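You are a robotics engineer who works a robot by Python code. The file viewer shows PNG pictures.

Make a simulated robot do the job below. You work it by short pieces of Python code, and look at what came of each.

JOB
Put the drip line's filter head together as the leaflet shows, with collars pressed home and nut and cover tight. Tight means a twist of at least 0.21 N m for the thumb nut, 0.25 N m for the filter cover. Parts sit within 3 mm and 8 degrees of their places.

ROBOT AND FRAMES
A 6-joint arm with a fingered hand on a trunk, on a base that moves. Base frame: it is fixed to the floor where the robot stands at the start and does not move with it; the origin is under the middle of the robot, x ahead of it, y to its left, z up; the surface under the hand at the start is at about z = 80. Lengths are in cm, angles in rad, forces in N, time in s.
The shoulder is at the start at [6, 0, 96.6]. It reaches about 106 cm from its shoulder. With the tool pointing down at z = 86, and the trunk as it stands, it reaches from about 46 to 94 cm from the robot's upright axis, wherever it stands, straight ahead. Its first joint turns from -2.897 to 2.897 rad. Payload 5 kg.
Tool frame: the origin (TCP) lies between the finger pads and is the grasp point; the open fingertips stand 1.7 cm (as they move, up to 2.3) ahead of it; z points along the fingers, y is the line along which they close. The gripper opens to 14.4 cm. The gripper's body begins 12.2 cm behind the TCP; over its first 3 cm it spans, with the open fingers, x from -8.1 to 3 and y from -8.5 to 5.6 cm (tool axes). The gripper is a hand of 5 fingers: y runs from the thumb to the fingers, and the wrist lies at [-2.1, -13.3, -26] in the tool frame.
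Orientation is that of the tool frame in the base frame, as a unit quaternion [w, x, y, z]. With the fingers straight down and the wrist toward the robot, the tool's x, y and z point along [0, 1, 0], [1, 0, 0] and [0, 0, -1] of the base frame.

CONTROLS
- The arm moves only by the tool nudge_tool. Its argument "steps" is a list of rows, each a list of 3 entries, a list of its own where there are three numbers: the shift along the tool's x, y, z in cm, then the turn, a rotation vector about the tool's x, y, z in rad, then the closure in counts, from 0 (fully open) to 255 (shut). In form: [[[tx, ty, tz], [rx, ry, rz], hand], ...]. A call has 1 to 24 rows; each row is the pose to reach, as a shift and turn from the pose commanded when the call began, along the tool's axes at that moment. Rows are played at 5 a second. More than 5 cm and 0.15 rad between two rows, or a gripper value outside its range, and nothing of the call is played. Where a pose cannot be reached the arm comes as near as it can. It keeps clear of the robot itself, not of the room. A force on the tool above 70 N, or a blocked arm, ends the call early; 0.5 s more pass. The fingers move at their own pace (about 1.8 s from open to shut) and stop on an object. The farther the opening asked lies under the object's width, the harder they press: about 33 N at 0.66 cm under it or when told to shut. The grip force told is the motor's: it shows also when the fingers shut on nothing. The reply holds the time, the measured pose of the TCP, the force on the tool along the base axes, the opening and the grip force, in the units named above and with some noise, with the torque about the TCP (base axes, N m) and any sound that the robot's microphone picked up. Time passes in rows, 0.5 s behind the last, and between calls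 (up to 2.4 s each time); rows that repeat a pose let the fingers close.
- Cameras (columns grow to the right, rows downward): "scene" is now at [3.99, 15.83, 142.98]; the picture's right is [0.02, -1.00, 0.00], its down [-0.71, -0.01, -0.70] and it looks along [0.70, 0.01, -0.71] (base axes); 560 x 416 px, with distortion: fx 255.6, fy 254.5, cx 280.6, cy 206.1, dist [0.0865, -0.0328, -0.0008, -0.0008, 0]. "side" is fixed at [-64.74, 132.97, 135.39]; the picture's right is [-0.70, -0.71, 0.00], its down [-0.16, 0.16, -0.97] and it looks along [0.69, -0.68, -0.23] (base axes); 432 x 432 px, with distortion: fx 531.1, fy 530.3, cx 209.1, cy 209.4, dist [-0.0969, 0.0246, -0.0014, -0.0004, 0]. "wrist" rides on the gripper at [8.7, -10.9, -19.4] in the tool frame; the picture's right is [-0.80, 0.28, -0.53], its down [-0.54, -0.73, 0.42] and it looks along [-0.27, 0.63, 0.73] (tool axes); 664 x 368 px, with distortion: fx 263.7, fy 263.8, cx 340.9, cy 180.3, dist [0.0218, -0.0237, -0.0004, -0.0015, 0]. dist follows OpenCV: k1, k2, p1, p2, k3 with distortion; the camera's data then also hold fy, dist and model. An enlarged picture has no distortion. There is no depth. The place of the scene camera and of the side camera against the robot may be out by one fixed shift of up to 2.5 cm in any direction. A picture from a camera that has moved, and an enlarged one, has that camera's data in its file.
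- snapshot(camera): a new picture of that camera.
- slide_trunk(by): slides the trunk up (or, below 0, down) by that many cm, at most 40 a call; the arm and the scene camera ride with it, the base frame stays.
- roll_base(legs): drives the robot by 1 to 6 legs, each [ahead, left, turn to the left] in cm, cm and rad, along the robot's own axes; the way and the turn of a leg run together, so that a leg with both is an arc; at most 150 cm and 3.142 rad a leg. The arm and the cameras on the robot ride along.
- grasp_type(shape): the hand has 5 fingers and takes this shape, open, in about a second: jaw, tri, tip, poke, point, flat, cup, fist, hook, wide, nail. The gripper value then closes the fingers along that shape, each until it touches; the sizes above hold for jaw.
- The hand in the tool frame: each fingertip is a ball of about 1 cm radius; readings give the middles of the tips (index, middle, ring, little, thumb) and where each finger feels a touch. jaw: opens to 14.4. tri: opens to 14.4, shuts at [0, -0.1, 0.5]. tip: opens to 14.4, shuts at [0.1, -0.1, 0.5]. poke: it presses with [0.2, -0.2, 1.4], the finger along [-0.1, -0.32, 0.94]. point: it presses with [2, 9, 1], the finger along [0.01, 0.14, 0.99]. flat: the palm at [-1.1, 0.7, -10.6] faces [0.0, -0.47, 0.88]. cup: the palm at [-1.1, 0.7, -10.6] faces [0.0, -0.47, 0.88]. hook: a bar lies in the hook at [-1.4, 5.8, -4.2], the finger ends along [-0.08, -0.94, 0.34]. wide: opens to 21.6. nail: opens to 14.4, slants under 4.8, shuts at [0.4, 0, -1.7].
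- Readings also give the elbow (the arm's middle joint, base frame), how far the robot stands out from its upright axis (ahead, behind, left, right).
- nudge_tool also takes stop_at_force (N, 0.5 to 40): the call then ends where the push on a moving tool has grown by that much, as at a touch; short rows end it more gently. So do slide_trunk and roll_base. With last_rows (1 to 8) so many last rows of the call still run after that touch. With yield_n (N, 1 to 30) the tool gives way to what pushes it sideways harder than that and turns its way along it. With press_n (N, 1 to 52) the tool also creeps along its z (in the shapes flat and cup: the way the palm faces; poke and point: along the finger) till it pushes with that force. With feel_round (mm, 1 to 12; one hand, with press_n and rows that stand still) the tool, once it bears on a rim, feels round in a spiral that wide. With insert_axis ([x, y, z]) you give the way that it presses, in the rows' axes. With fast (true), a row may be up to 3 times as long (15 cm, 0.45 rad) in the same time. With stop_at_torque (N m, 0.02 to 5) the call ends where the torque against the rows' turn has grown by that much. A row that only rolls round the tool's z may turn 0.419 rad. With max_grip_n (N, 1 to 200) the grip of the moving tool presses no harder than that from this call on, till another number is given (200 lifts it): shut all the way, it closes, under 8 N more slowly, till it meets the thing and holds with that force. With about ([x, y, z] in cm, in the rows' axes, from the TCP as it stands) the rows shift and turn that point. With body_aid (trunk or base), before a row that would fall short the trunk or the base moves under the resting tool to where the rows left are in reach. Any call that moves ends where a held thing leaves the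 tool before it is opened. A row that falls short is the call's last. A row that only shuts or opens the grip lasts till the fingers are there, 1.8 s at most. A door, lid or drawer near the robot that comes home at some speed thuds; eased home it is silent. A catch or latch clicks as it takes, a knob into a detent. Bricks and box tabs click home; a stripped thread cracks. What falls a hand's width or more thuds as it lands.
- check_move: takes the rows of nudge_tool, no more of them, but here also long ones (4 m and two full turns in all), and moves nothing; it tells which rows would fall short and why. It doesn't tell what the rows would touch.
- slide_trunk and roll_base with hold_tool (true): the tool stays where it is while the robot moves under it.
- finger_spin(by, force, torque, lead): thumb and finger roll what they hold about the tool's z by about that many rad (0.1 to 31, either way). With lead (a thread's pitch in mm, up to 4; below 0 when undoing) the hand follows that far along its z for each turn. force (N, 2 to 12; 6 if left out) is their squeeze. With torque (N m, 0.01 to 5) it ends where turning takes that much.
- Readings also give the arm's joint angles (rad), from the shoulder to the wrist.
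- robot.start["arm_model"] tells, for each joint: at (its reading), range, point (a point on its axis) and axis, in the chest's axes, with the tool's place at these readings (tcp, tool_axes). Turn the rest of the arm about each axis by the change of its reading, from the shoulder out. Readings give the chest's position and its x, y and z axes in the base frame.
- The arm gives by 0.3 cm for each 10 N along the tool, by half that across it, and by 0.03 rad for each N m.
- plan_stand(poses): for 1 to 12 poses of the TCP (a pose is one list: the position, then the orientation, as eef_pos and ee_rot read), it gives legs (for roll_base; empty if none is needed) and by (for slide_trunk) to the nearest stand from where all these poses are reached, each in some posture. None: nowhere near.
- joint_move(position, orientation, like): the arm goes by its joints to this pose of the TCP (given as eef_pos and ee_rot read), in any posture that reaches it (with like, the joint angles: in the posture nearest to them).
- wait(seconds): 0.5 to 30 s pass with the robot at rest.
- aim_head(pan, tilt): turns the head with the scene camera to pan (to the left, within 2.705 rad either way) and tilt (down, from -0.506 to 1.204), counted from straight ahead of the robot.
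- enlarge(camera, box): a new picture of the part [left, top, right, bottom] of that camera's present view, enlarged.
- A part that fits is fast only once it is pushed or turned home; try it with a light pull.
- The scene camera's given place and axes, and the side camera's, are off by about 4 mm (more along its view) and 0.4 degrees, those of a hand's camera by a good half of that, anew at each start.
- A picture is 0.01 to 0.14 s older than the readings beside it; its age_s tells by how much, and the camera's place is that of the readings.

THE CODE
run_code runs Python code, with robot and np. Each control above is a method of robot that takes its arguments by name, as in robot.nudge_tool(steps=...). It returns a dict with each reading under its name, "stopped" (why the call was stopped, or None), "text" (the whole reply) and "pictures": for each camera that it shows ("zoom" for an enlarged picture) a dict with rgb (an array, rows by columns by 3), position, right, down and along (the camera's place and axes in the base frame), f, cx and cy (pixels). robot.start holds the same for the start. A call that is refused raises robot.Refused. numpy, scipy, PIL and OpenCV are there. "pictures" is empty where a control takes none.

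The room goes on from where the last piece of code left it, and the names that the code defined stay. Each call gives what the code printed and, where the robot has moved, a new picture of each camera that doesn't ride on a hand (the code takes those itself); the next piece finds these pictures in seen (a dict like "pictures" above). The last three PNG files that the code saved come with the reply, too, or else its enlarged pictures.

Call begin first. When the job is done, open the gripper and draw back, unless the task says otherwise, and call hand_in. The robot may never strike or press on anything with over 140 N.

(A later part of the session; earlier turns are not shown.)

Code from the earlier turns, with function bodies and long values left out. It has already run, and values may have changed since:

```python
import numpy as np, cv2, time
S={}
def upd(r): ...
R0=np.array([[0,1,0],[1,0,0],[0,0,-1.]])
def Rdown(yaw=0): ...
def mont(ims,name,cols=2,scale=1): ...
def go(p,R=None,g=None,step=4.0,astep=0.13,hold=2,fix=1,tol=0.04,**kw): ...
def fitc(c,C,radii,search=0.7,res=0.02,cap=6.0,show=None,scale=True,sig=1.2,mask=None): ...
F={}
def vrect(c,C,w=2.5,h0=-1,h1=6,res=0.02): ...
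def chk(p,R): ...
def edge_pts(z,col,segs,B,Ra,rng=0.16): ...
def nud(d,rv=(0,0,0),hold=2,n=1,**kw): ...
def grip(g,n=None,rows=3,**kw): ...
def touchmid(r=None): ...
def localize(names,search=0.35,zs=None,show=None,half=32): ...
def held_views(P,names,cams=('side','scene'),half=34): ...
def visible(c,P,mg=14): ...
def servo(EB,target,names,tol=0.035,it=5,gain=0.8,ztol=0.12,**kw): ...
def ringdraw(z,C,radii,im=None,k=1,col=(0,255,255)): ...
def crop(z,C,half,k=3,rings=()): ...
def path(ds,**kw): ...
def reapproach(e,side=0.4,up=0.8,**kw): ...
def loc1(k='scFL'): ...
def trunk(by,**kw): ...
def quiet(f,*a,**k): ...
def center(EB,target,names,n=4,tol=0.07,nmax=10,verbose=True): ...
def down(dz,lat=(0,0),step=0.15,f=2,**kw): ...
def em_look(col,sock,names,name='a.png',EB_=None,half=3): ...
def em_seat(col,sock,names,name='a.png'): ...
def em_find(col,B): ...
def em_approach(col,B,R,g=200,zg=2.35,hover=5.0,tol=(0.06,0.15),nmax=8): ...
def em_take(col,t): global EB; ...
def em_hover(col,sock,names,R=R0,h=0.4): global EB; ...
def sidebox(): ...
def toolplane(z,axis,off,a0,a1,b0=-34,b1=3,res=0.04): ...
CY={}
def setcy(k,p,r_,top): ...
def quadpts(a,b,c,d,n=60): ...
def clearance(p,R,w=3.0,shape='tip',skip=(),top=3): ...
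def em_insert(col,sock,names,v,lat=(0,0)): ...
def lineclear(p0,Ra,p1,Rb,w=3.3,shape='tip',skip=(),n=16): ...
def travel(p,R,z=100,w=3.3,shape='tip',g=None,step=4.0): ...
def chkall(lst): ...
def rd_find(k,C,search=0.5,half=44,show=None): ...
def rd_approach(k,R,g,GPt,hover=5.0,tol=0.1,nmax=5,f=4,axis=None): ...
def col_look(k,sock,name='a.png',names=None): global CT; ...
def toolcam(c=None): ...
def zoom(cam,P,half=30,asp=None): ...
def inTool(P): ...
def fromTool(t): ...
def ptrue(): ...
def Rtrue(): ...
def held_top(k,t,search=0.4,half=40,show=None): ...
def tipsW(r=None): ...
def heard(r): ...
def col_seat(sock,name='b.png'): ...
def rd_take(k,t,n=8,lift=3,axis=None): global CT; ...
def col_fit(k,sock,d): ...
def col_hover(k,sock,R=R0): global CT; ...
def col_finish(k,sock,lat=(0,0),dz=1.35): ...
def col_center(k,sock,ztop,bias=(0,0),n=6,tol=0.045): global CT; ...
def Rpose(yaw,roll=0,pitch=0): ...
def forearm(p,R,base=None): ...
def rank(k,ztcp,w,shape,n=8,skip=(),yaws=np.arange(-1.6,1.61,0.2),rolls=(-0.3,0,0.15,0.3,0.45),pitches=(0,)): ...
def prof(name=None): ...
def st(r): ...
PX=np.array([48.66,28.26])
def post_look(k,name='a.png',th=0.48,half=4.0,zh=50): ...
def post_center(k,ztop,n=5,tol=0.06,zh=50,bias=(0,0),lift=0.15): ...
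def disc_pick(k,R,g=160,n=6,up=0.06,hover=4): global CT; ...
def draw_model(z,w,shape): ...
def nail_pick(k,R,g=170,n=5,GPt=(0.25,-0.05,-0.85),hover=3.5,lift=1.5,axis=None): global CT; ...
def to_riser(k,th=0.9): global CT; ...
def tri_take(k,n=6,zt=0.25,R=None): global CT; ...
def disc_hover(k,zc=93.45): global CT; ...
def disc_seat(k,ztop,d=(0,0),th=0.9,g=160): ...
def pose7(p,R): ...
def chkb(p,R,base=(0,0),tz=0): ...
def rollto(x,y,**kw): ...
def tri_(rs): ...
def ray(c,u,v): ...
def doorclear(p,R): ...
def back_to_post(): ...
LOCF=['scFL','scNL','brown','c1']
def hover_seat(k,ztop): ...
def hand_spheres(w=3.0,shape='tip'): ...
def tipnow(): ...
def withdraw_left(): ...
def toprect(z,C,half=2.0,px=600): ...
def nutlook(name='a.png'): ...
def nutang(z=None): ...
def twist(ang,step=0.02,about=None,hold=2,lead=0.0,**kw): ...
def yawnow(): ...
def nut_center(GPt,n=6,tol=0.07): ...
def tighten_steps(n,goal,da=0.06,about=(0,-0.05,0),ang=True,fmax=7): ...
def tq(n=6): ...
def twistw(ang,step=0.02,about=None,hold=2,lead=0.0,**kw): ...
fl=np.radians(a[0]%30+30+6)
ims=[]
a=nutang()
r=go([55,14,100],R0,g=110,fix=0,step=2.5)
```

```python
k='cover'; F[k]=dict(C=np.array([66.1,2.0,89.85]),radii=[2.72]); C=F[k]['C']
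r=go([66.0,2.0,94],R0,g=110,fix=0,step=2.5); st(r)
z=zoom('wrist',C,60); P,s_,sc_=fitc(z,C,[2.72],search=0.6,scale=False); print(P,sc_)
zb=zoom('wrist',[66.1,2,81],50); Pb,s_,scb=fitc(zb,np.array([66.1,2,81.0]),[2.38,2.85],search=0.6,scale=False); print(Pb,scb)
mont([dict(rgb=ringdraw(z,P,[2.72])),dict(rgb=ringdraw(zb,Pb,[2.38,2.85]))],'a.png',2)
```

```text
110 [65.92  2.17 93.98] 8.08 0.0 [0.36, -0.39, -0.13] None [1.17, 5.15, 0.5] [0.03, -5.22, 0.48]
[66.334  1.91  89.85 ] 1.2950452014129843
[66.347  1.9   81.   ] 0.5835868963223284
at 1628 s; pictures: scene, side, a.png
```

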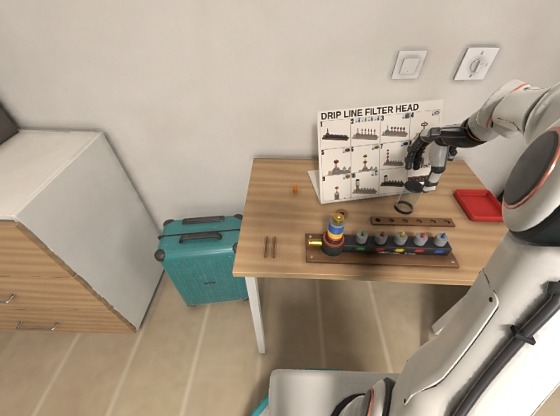

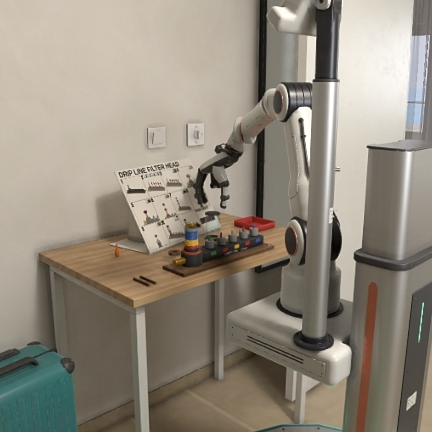

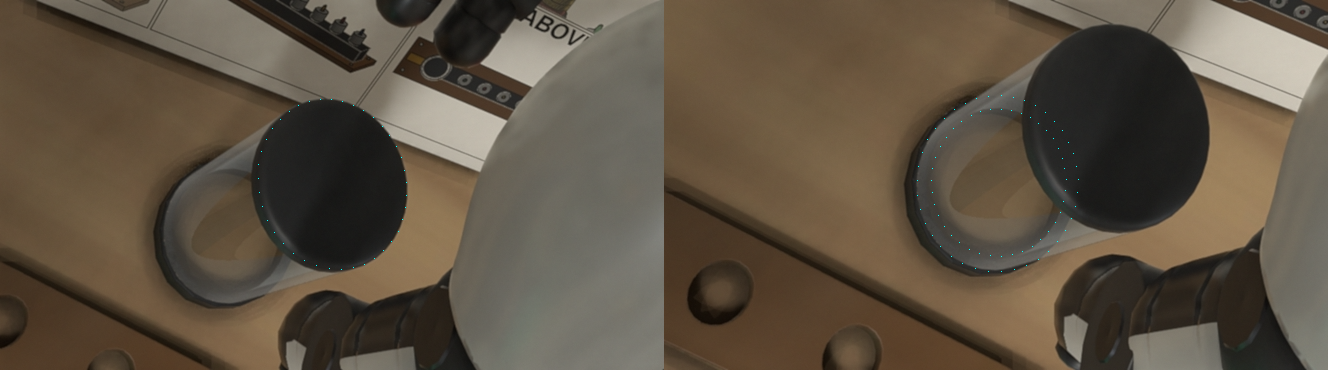

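```python
F[k]['C']=np.array([66.27,1.93,89.85]); C=F[k]['C']; GPt=np.array([-0.03,0.10,-1.05])
r=go(C-R0@GPt,R0,fix=0,step=1.5,stop_at_force=2); st(r); assert not r['stopped']
cmd=np.zeros(3); bs=[]
for i in range(5):
    z=zoom('wrist',C,64); P,s_,sc_=fitc(z,C,[2.72],search=0.5,scale=False); t=inTool(P); e=S['R']@(t-GPt); print(' in tool',t,round(sc_,2),S['p'])
    if np.abs(t-GPt)[:2].max()<0.08: break
    bs.append(e+cmd); d=np.mean(bs[-3:],0)-cmd; r=path([d+[0,0,0.2],d,d],stop_at_force=2); cmd+=d
Rg=S['R'].copy(); zg=S['p'][2]
r=grip(255,8,rows=7); st(r)
r=path([[0,0,0.2*i] for i in range(1,11)]+[[0,0,2.0]]*2); st(r)
r=upd(robot.wait(seconds=1.5)); st(r)
CT=t.copy()
Ct=fromTool(CT); z=zoom('wrist',Ct+[0,0,-4],75); P,s_,sc_=fitc(z,Ct,[2.72],search=0.5,scale=False); print(inTool(P),sc_)
mont([dict(rgb=ringdraw(z,P,[2.72])),vrect(zoom('side',[66.2,2.0,87],40),[66.2,2.0,81],4.2,0,12,0.02),zoom('scene',P+[0,0,-4],35)],'a.png',3)
```

```text
110 [66.28  1.98 88.78] 8.08 0.0 [0.38, -0.33, -0.04] None [1.17, 5.15, 0.5] [0.03, -5.22, 0.48]
 in tool [-0.095 -0.058 -1.022] 0.98 [66.28  1.98 88.78]
 in tool [-0.045  0.101 -0.945] 1.01 [66.18  1.92 88.81]
255 [66.18  1.87 88.82] 4.71 8.0 [0.09, -0.11, -0.07] [[1.08, 2.54, 0.43], [-1.0, 2.31, 0.61], None, None, [0.19, -2.7, 0.45]] [1.19, 3.26, 0.49] [0.07, -3.65, 0.41]
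255 [66.22  1.82 90.81] 4.61 8.3 [-0.11, 0.04, -0.6] [[1.08, 2.47, 0.5], [-0.91, 2.4, 0.55], None, None, [0.18, -2.76, 0.32]] [1.19, 3.26, 0.49] [0.12, -3.56, 0.5]
255 [66.21  1.82 90.81] 4.61 8.0 [0.12, -0.04, -0.52] [[1.02, 2.51, 0.5], [-0.88, 2.36, 0.55], None, None, [0.2, -2.84, 0.39]] [1.19, 3.26, 0.49] [0.15, -3.64, 0.5]
[ 0.179 -0.198 -0.944] 0.7925309114727981
at 1639 s; pictures: scene, side, a.png
```

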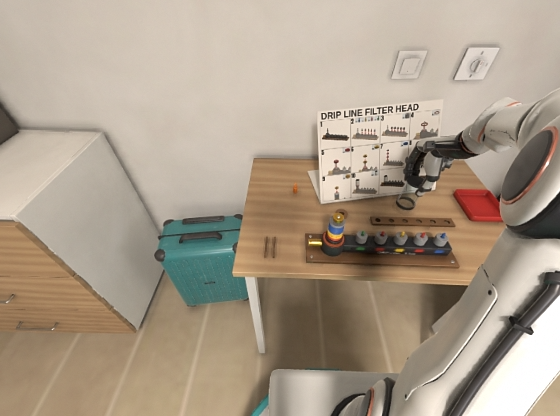

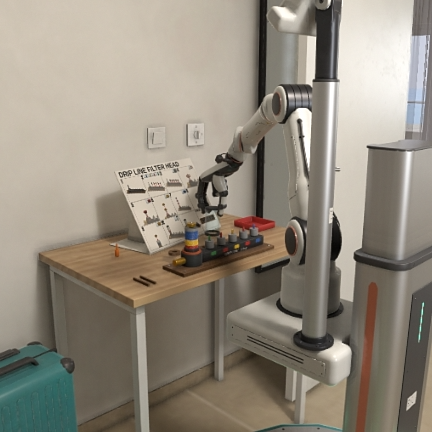

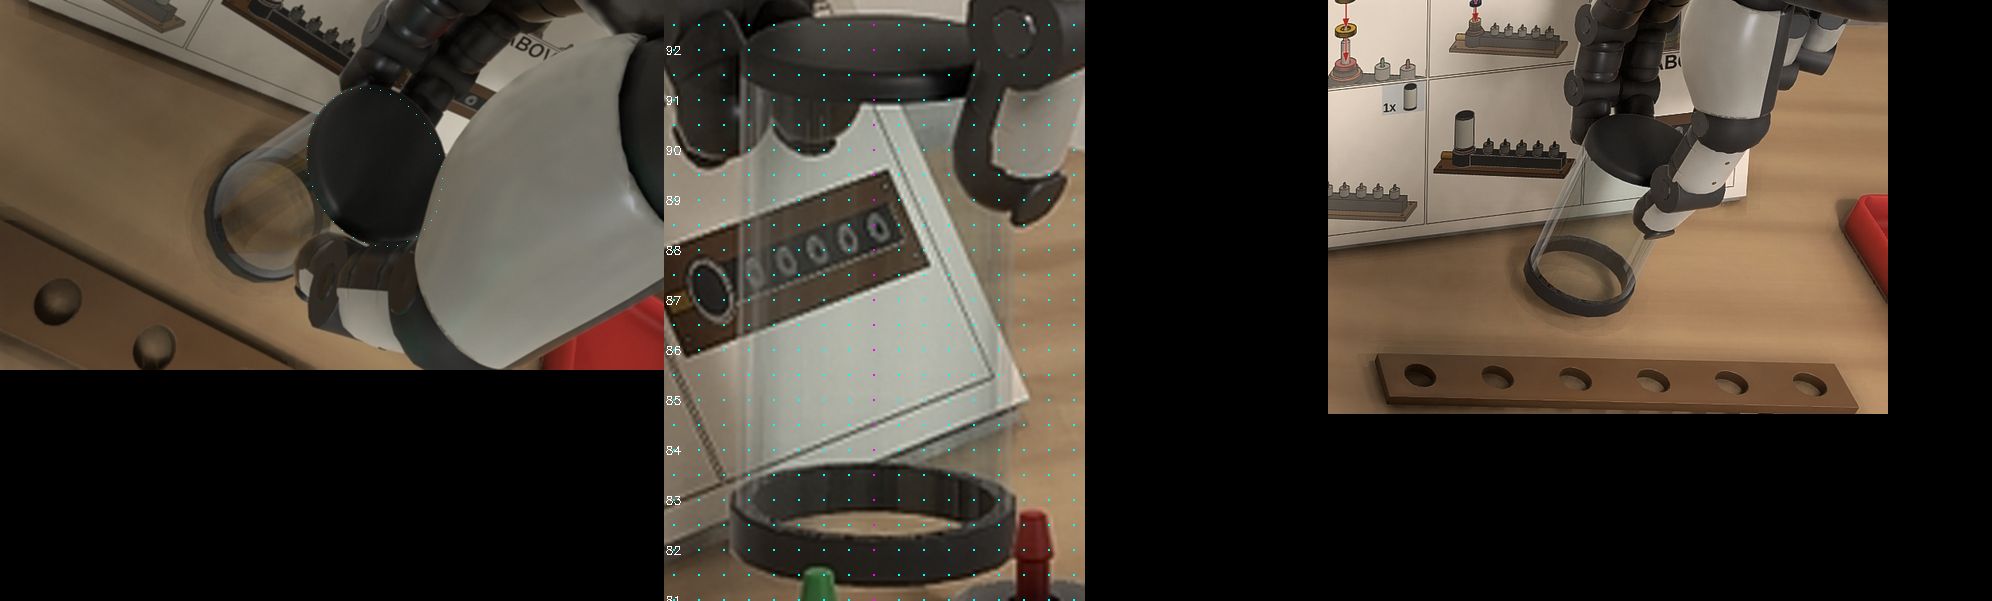

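```python
CT=np.array([0.12,-0.12,-0.95]); CY.pop('cover',None)
r=go([65.5,2.5,100],R0,fix=0,step=2.2,hold=0); r=go([56,17,106.5],R0,fix=0,step=2.5,hold=0)
print(chk([*PX,105.2],R0)[:60])
r=go([PX[0]+0.12,PX[1]-0.12,105.2],R0,fix=0,step=2.0); st(r)
def coverlook(name='a.png',h0=-1.0,h1=13.5):
    zb=S['p'][2]-8.8
    zs_=zoom('side',[*PX,(zb+S['p'][2])/2-1],50); zc=zoom('scene',[*PX,zb+1],42); zw=zoom('wrist',[*PX,zb+2],70); zw['D']=quiet(localize,LOCF)
    a=vrect(zs_,[*PX,zb-3],4.0,h0,h1,0.02); b=vrect(zc,[*PX,zb-3],4.0,h0,h1,0.02); c=vrect(zw,[*PX,zb-3],4.0,h0,h1,0.02)
    mont([a,b,c],name,3); return zs_,zc,zw
zs_,zc,zw=coverlook()
mont([zw,zc],'b.png',2)
```

```text
every row is in reach
fingertips at the last pose, as now be
255 [ 48.85  28.17 105.26] 4.74 8.2 [-0.35, 0.47, -0.59] [[1.14, 2.51, 0.49], [-0.97, 2.35, 0.55], None, None, [0.14, -2.84, 0.36]] [1.19, 3.26, 0.49] [0.06, -3.56, 0.39]
at 1645 s; pictures: scene, side, a.png, b.png
```

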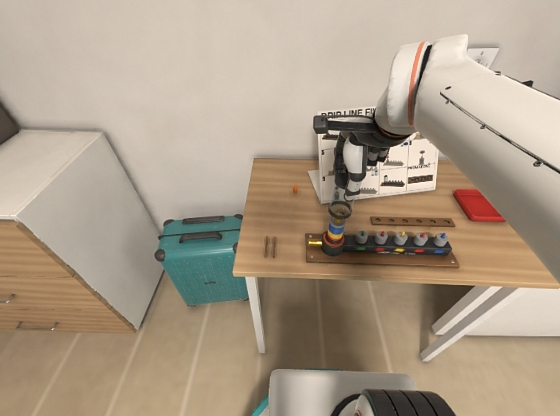

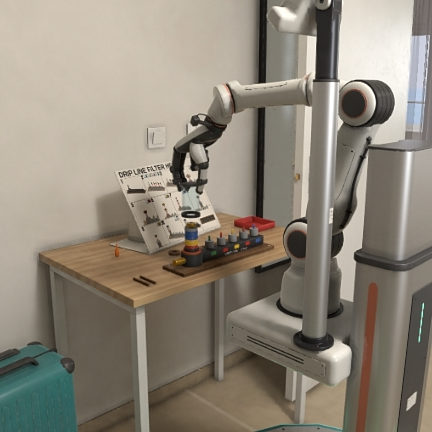

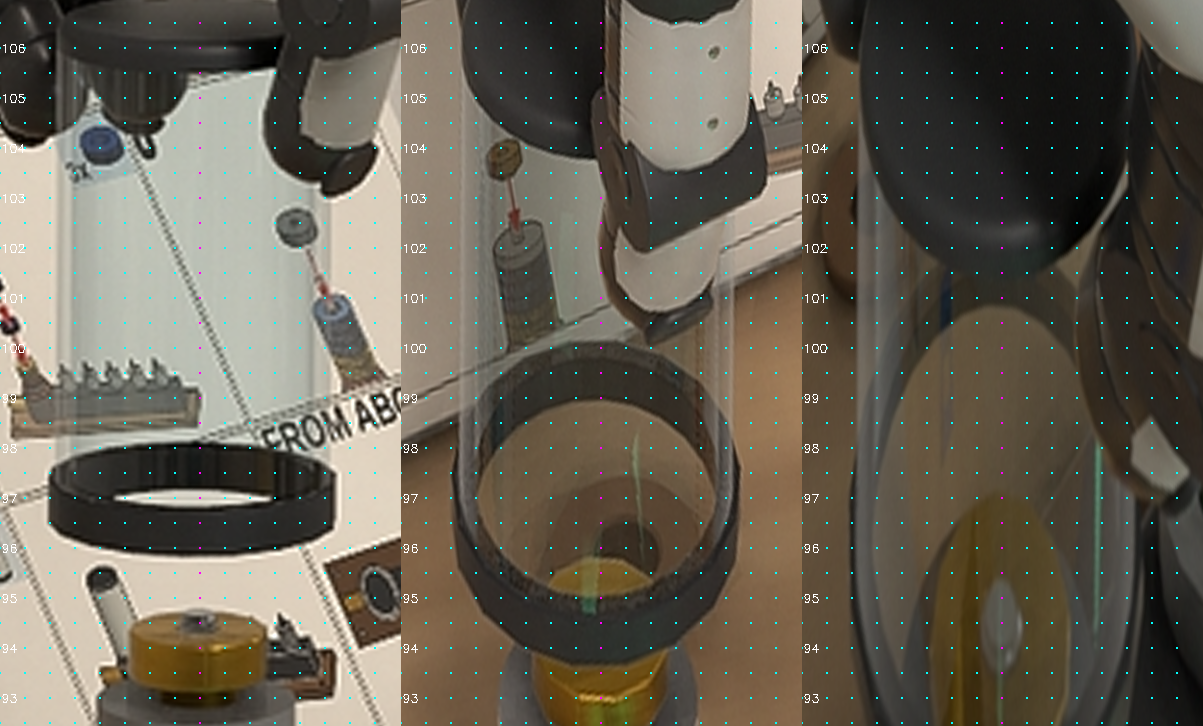

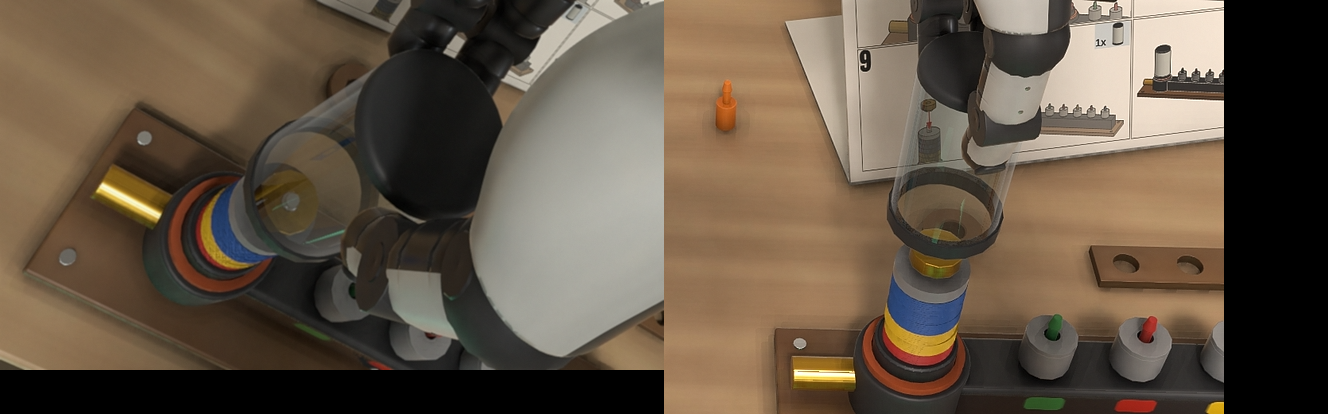

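```python
r=path([[-0.08,-0.03,-0.6]]*3)
r=down(S['p'][2]-96.15,f=2,step=0.42); st(r)
def coverlook2(name='a.png',z0=84.0,h=13.0):
    zs_=zoom('side',[*PX,z0+h/2],44); zc=zoom('scene',[*PX,z0+4],36); zw=zoom('wrist',[*PX,z0+4],56); zw['D']=quiet(localize,LOCF)
    mont([vrect(q,[*PX,z0],4.0,-2,h,0.02) for q in (zs_,zc,zw)],name,3); return zs_,zc,zw
zs_,zc,zw=coverlook2()
mont([vrect(zs_,[*PX,84],4.0,0,5.5,0.01),vrect(zc,[*PX,83],4.0,-1,7,0.01)],'b.png',2)
```

```text
255 [48.79 28.3  96.26] 4.74 8.1 [-0.25, 0.34, -1.05] [[1.11, 2.5, 0.46], [-0.97, 2.45, 0.53], None, None, [0.25, -2.81, 0.34]] [1.19, 3.26, 0.49] [0.06, -3.56, 0.39]
at 1650 s; pictures: scene, side, a.png, b.png
```

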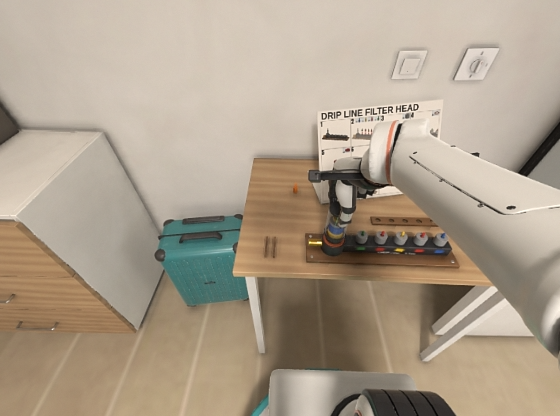

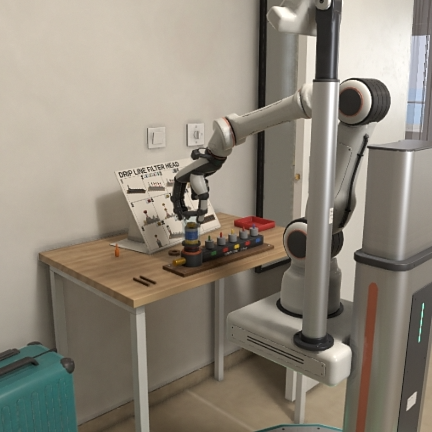

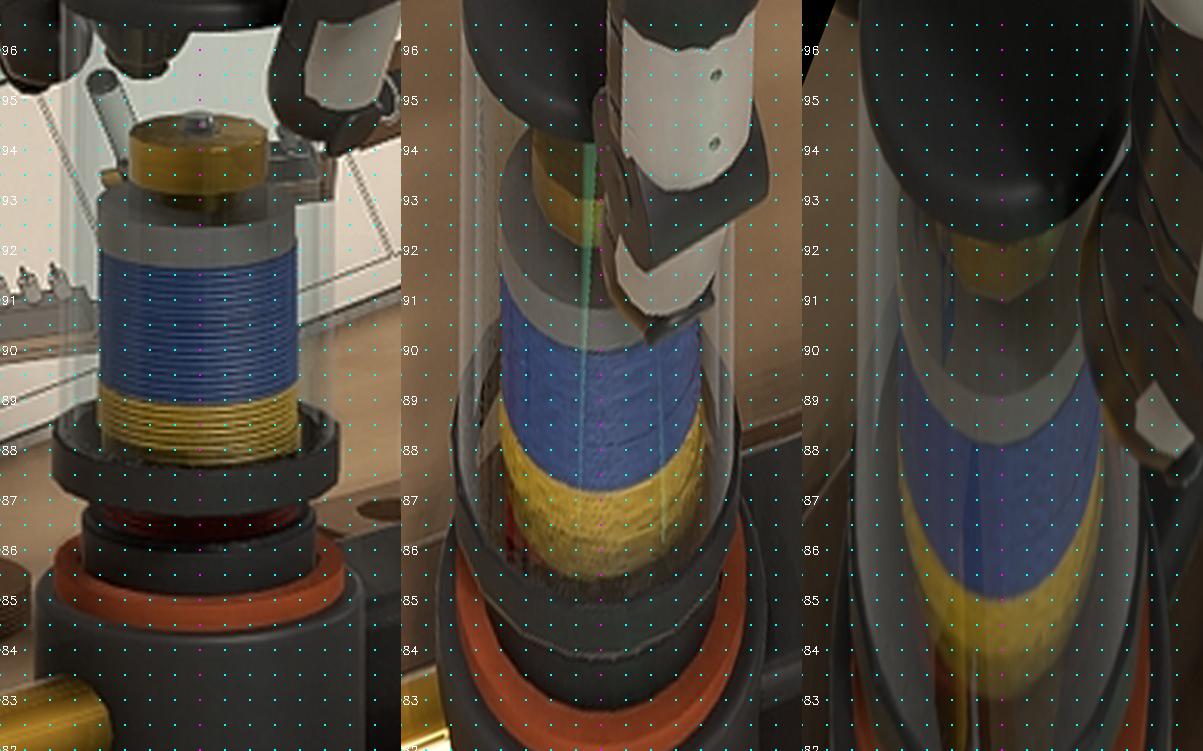

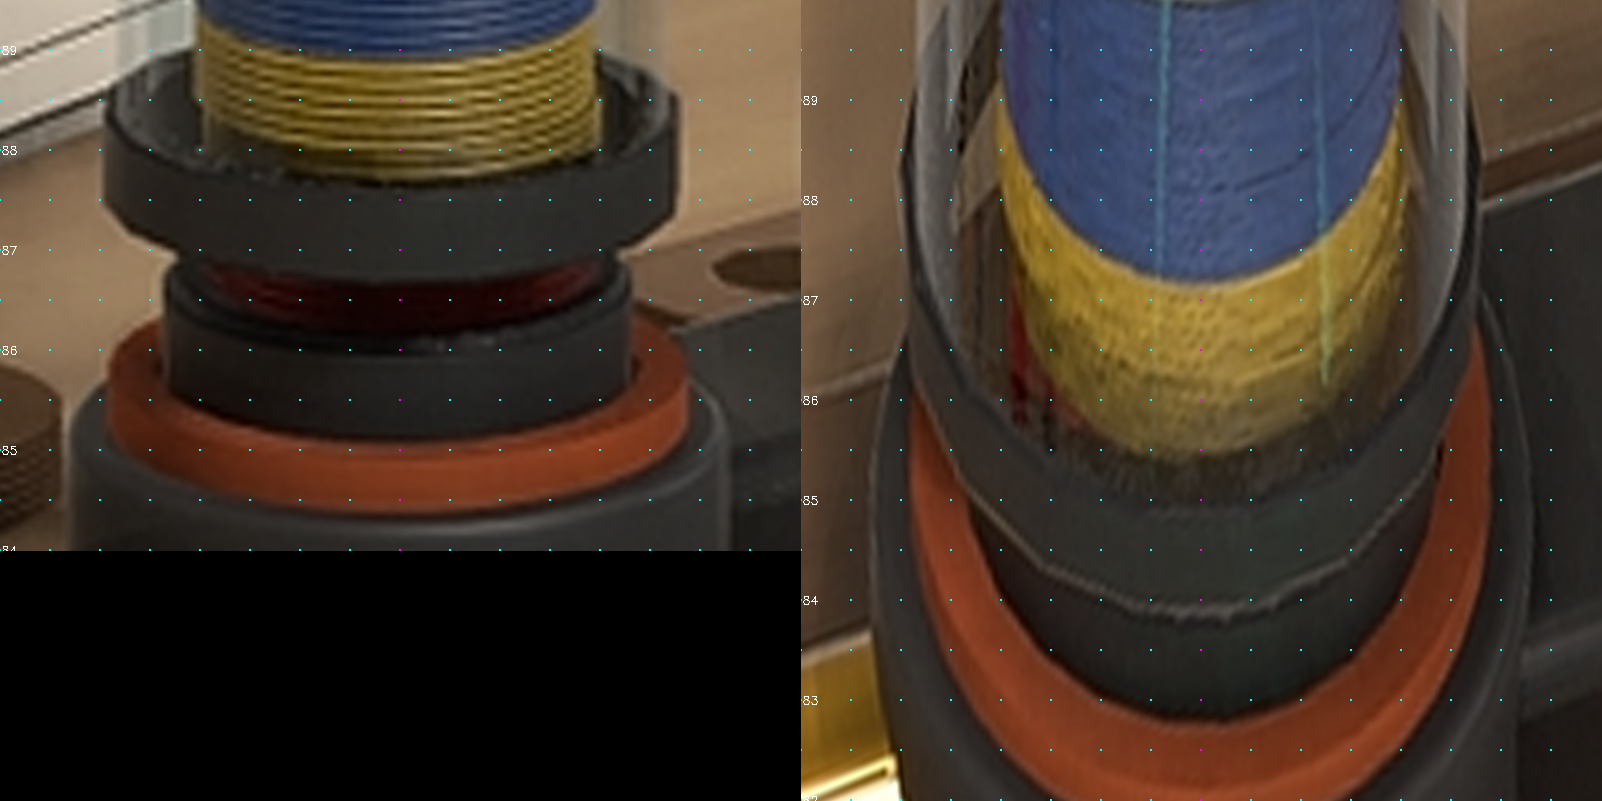

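```python
r=down(2.0,(0.01,-0.10),f=2.5,step=0.1); st(r); print(r['ft_force'],r['ft_torque'],heard(r)); print(tq(2))
zs_,zc,zw=coverlook2()
mont([vrect(zs_,[*PX,84],4.0,0,5.5,0.01),vrect(zc,[*PX,83],4.0,-1,7,0.01)],'b.png',2)
```

```text
STOPPED stopped in row 9: the force on the tool changed by as much as was asked; the commanded pose now lies on the row's line, as far along as the tool got
255 [48.75 28.16 95.34] 4.74 7.6 None [[1.09, 2.53, 0.47], [-0.99, 2.43, 0.57], None, None, [0.19, -2.76, 0.41]] [1.19, 3.26, 0.49] [0.06, -3.56, 0.39]
[0.5, 0.8, -1.4] [-0.01, -0.02, 0.06] []
[ 0.005 -0.03   0.02   1.055  1.785 -1.21 ]
at 1654 s; pictures: scene, side, a.png, b.png
```

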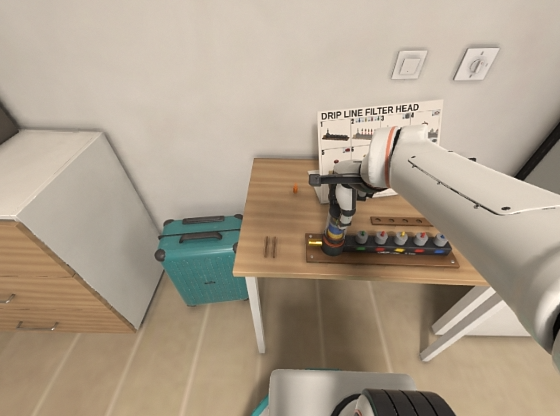

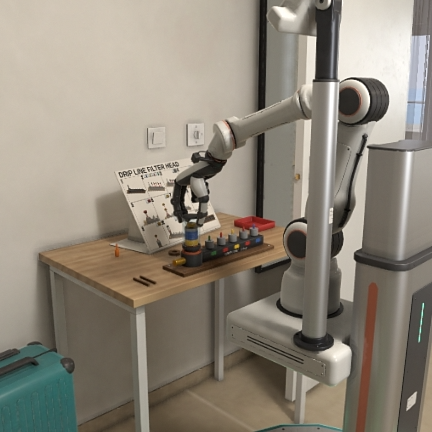

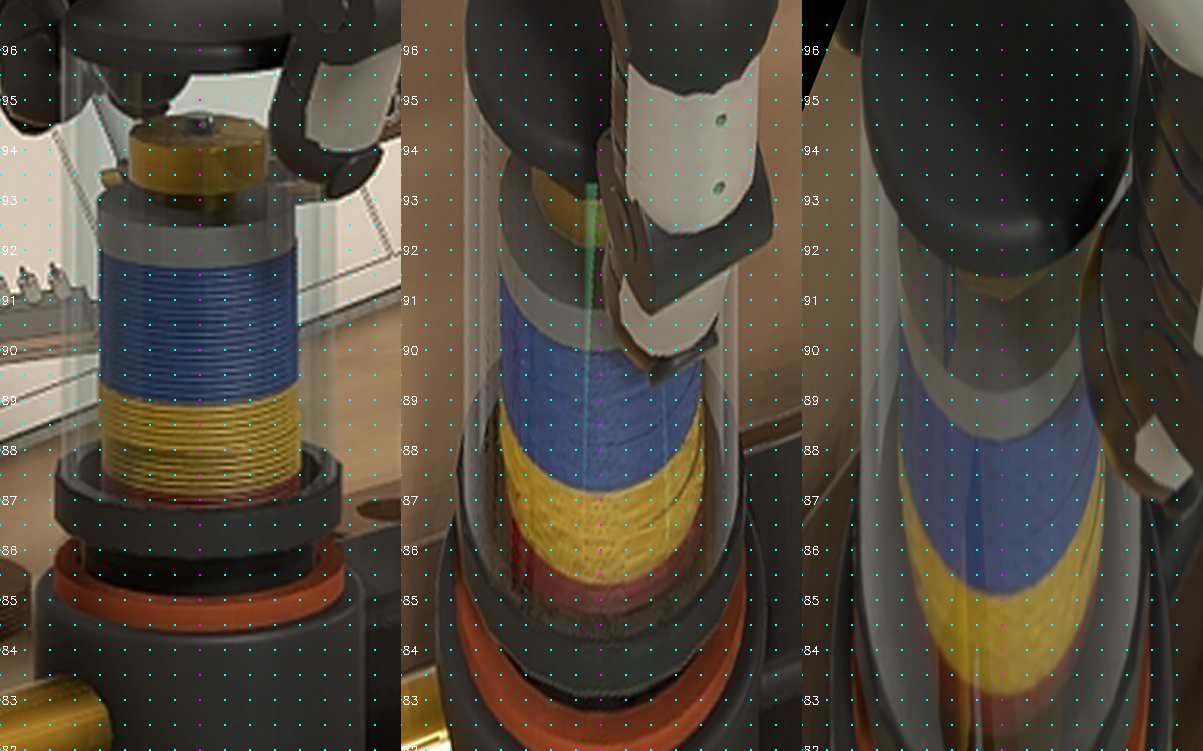

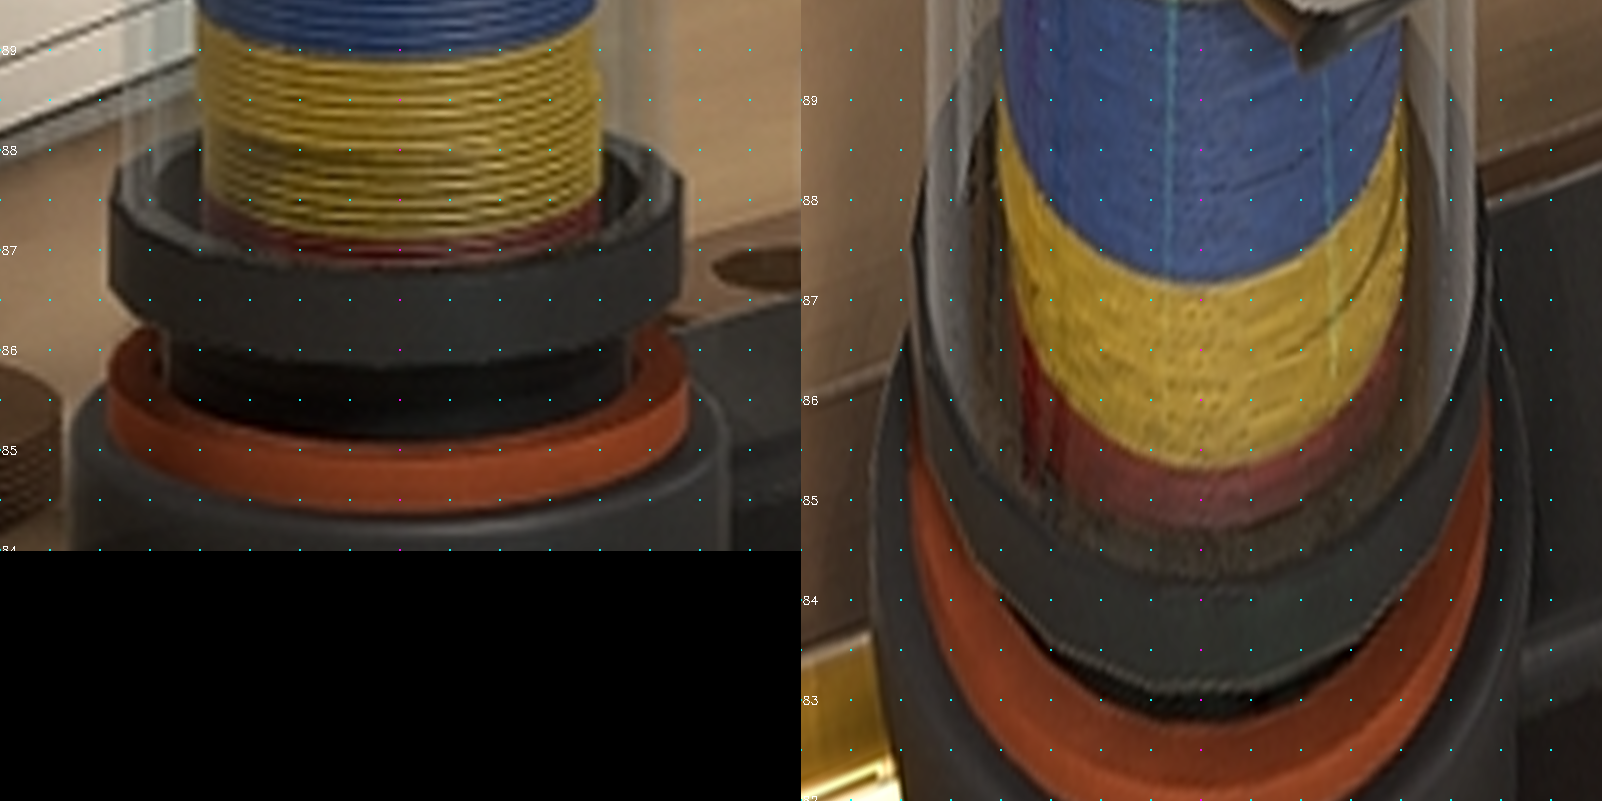

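```python
r=path([[0.04,0.06,0]]*3); print(tq(2),S['p'])
AB=(0.10,-0.10,0)
r=twist(1.4,0.1,about=AB,press_n=1.5,stop_at_torque=0.15); st(r); print(r['ft_torque'],heard(r),yawnow()); print(tq(2))
def rimlook(name='b.png'):
    zs_=zoom('side',[*PX,90],44); mont([vrect(zs_,[*PX,84],4.0,0,5.5,0.01),vrect(zs_,[*PX,84],4.0,0,13.5,0.0245)],name,2); return zs_
rimlook();
```

```text
[-0.005  0.025  0.01  -0.315 -0.27  -1.51 ] [48.77 28.18 95.34]
255 [48.67 28.12 95.35] 4.57 7.7 [0.79, -1.38, 1.57] [[1.02, 2.62, 0.57], [-0.9, 2.33, 0.6], None, None, [0.04, -2.85, 0.42]] [1.09, 3.2, 0.57] [0.01, -3.74, 0.4]
[-0.07, 0.0, 0.01] [] -80.59623369413224
[-0.045 -0.015  0.02   1.215 -1.685  1.555]
at 1660 s; pictures: scene, side, b.png
```

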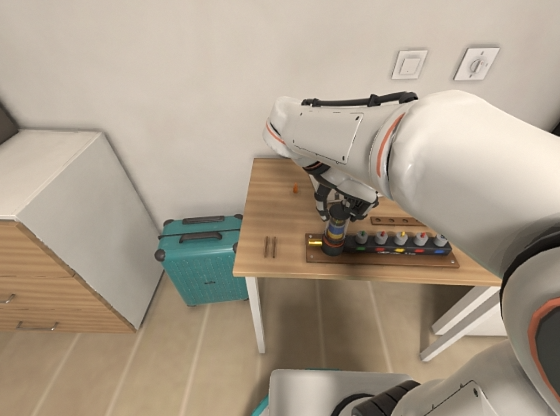

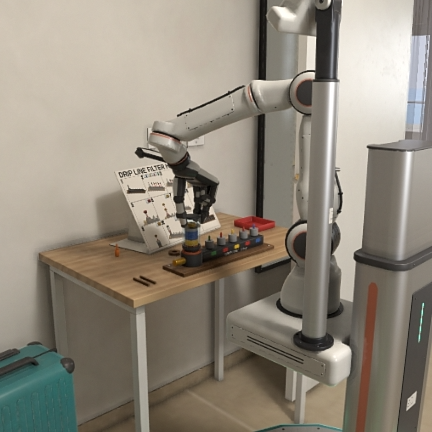

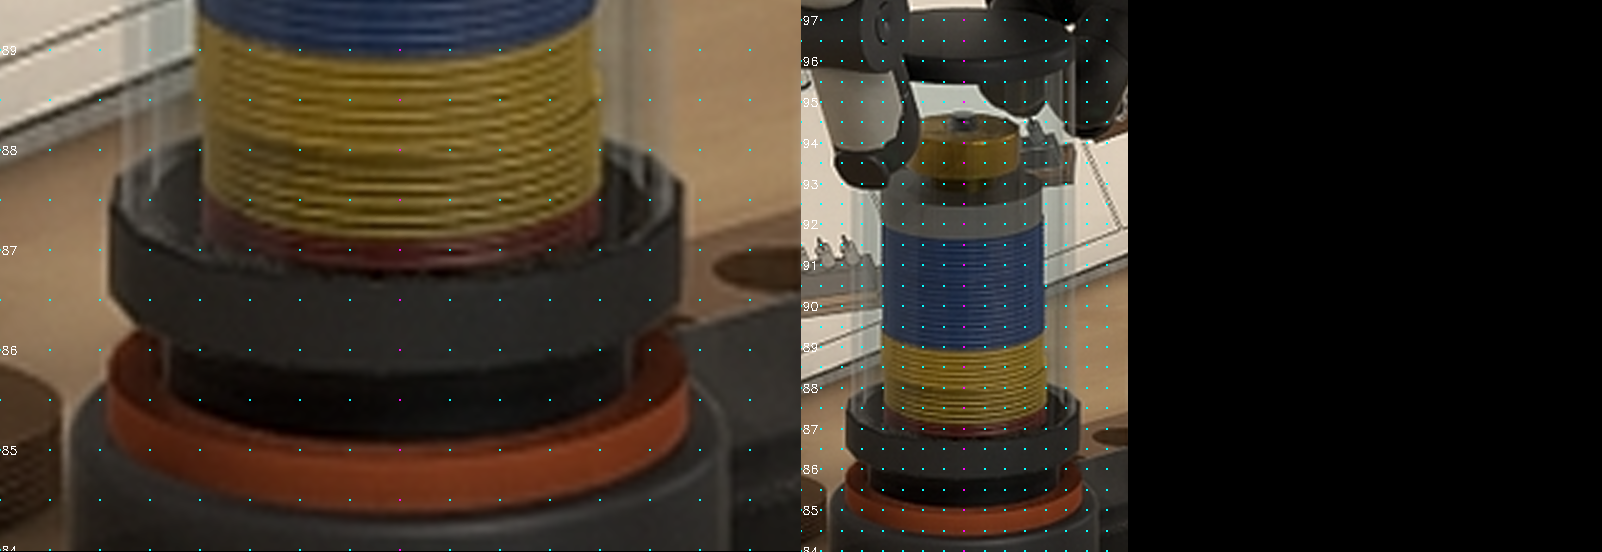

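```python
def cover_stroke(y0=80,ang=2.8,n=8,stop=0.15,ztcp=None):
    r=grip(118,rows=4)
    r=twist(-np.radians(y0-yawnow()),0.14,about=AB,hold=1)
    Rw=Rdown(np.radians(y0)); tg=np.array([*PX,S['p'][2] if ztcp is None else ztcp])-Rw@np.array([0.03,-0.06,0])
    r=go(tg,Rw,fix=0,step=1,stop_at_force=3)
    r=grip(255,n,rows=6); T=tq(1); print('grip',S['p'],r['gripper_width'],T)
    if np.linalg.norm(T[3:5])>1.5: r=path([[T[3]*0.025,T[4]*0.025,0]]*3)
    tot=0
    for h in range(2):
        r=twist(ang/2,0.1,about=(0.05,-0.08,0),press_n=1.5,stop_at_torque=stop,hold=1); T=tq(1)
        print('  yaw',round(yawnow()),S['p'],T,heard(r))
        if r['stopped']: return True
        if np.linalg.norm(T[3:5])>1.5: r=path([[T[3]*0.025,T[4]*0.025,0]]*3)
    return False
print(cover_stroke()); rimlook();
```

```text
grip [48.56 28.24 95.23] 4.74 [ 0.05 -0.01 -0.05  0.13 -0.35  0.34]
  yaw 0 [48.68 28.25 95.19] [0.03 0.   0.02 3.07 3.09 0.46] []
  yaw -81 [48.8  28.3  95.02] [0.03 0.01 0.01 4.58 1.52 1.44] []
False
at 1679 s; pictures: scene, side, b.png
```

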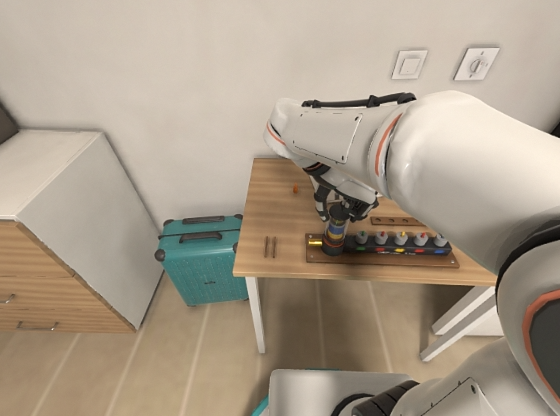

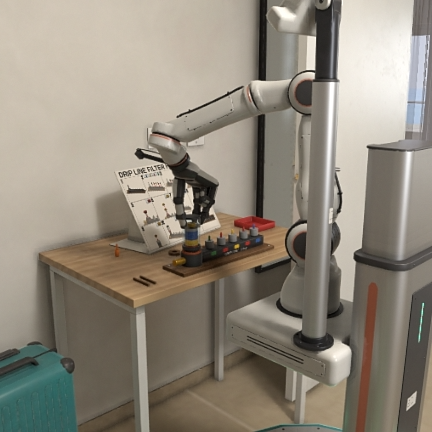

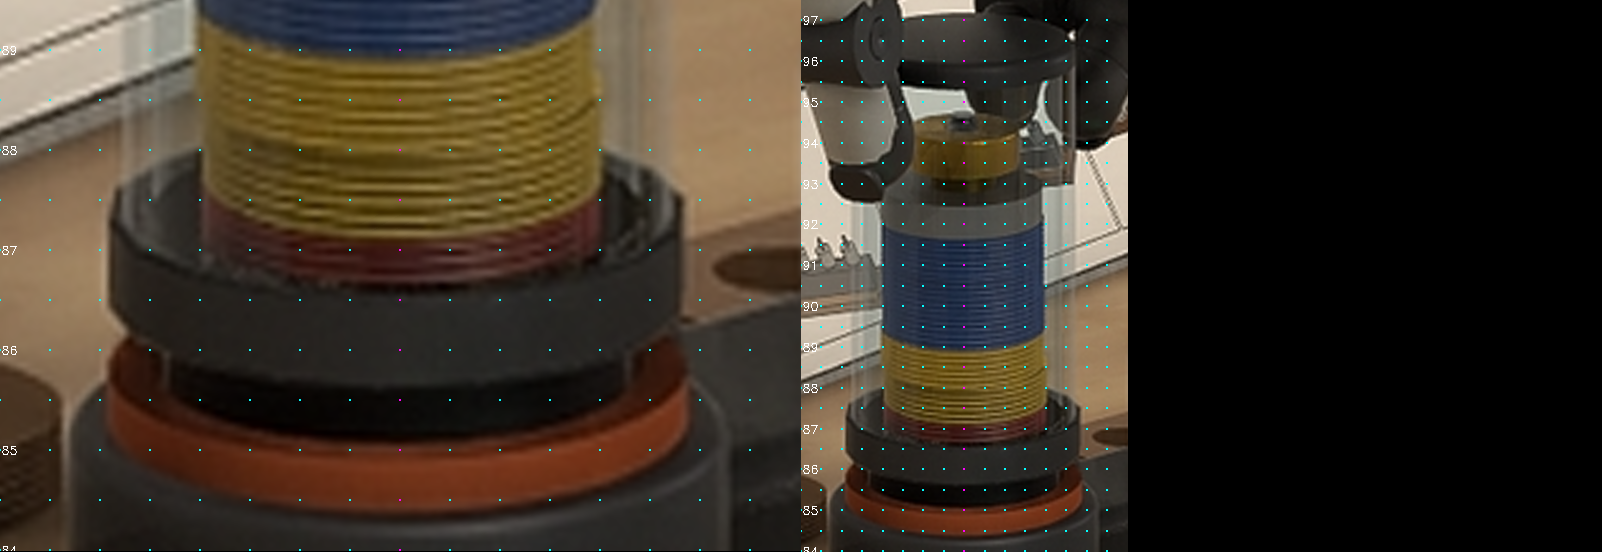

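```python
for i in range(4):
    if cover_stroke(ztcp=95.0-0.135*i): break
rimlook();
```

```text
grip [48.75 28.28 95.02] 4.7 [-0.07  0.01 -0.03  0.12 -0.47 -0.41]
  yaw 0 [48.77 28.33 94.85] [ 0.   -0.06  0.01  1.87  2.26  1.92] []
  yaw -80 [48.76 28.35 94.83] [ 0.06 -0.03  0.03  4.79  0.28  2.52] []
grip [48.71 28.25 94.71] 4.72 [ 0.04  0.04  0.02  0.71  0.77 -0.09]
  yaw 0 [48.67 28.32 94.68] [ 0.03 -0.04  0.    2.67  2.49  2.47] []
  yaw -81 [48.7  28.23 94.51] [ 0.02 -0.03  0.01  5.1   1.59  2.56] []
grip [48.63 28.3  94.72] 4.62 [-0.02  0.03  0.    0.02  0.02 -0.45]
  yaw 0 [48.68 28.23 94.57] [-0.02 -0.01  0.05  2.22  3.66  0.59] []
  yaw -81 [48.66 28.25 94.61] [ 0.03 -0.04  0.02  4.82 -0.1   1.19] []
grip [48.65 28.4  94.65] 4.54 [ 0.   -0.01 -0.01  0.15 -0.71  0.57]
  yaw 0 [48.77 28.32 94.48] [-0.02  0.    0.    2.28  0.69  0.55] []
  yaw -80 [48.77 28.22 94.4 ] [0.03 0.   0.   2.63 0.61 1.85] []
at 1759 s; pictures: scene, side, b.png
```

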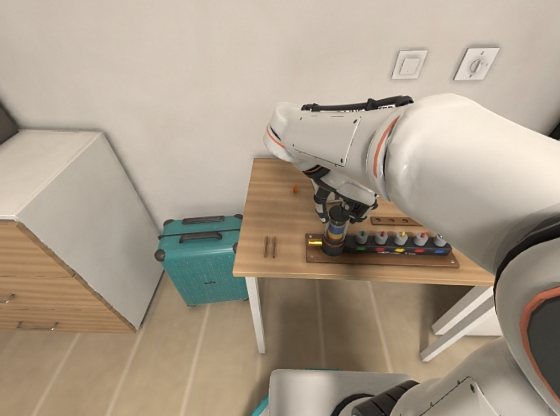

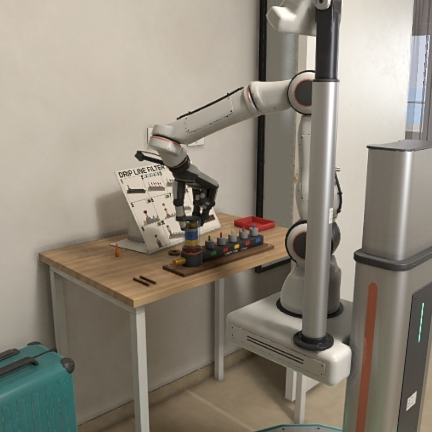

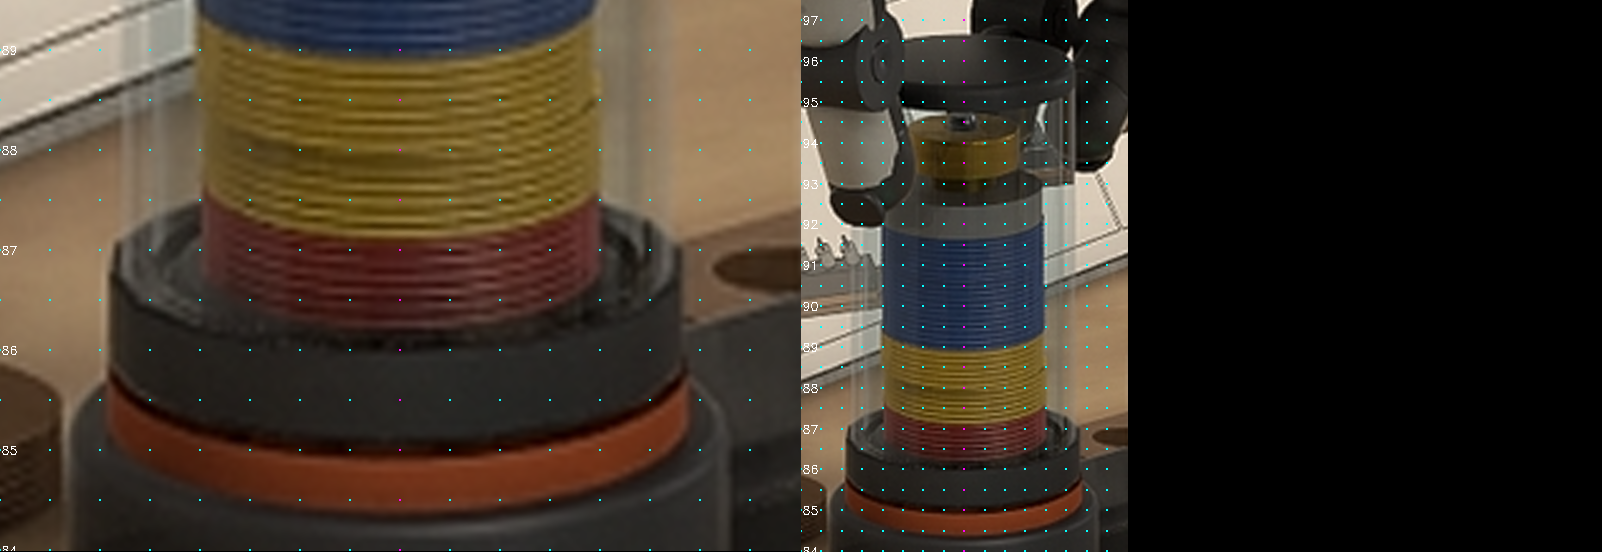

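```python
for i in range(2):
    s_=cover_stroke(ztcp=94.45,n=12,stop=0.15)
    if s_: break
print(s_,tq(3),yawnow())
rimlook();
```

```text
grip [48.54 28.37 94.42] 4.67 [ 0.01  0.    0.03 -0.07  0.77 -0.13]
  yaw -1 [48.72 28.34 94.38] [ 0.01 -0.08  0.    2.56  3.39  1.93] []
  yaw -80 [48.87 28.27 94.15] [-0.01 -0.02  0.01  5.2   0.05  2.23] []
grip [48.71 28.39 94.47] 4.62 [ 0.05 -0.04  0.01  1.09  2.32  0.23]
STOPPED stopped in row 9: the torque grew by the amount asked; the commanded pose is now the measu
  yaw 40 [48.78 28.42 94.43] [-0.03 -0.01  0.1   0.81 -0.98  1.62] []
True [-0.017  0.013  0.11   1.257 -1.633  1.613] 40.45929416420906
at 1793 s; pictures: scene, side, b.png
```

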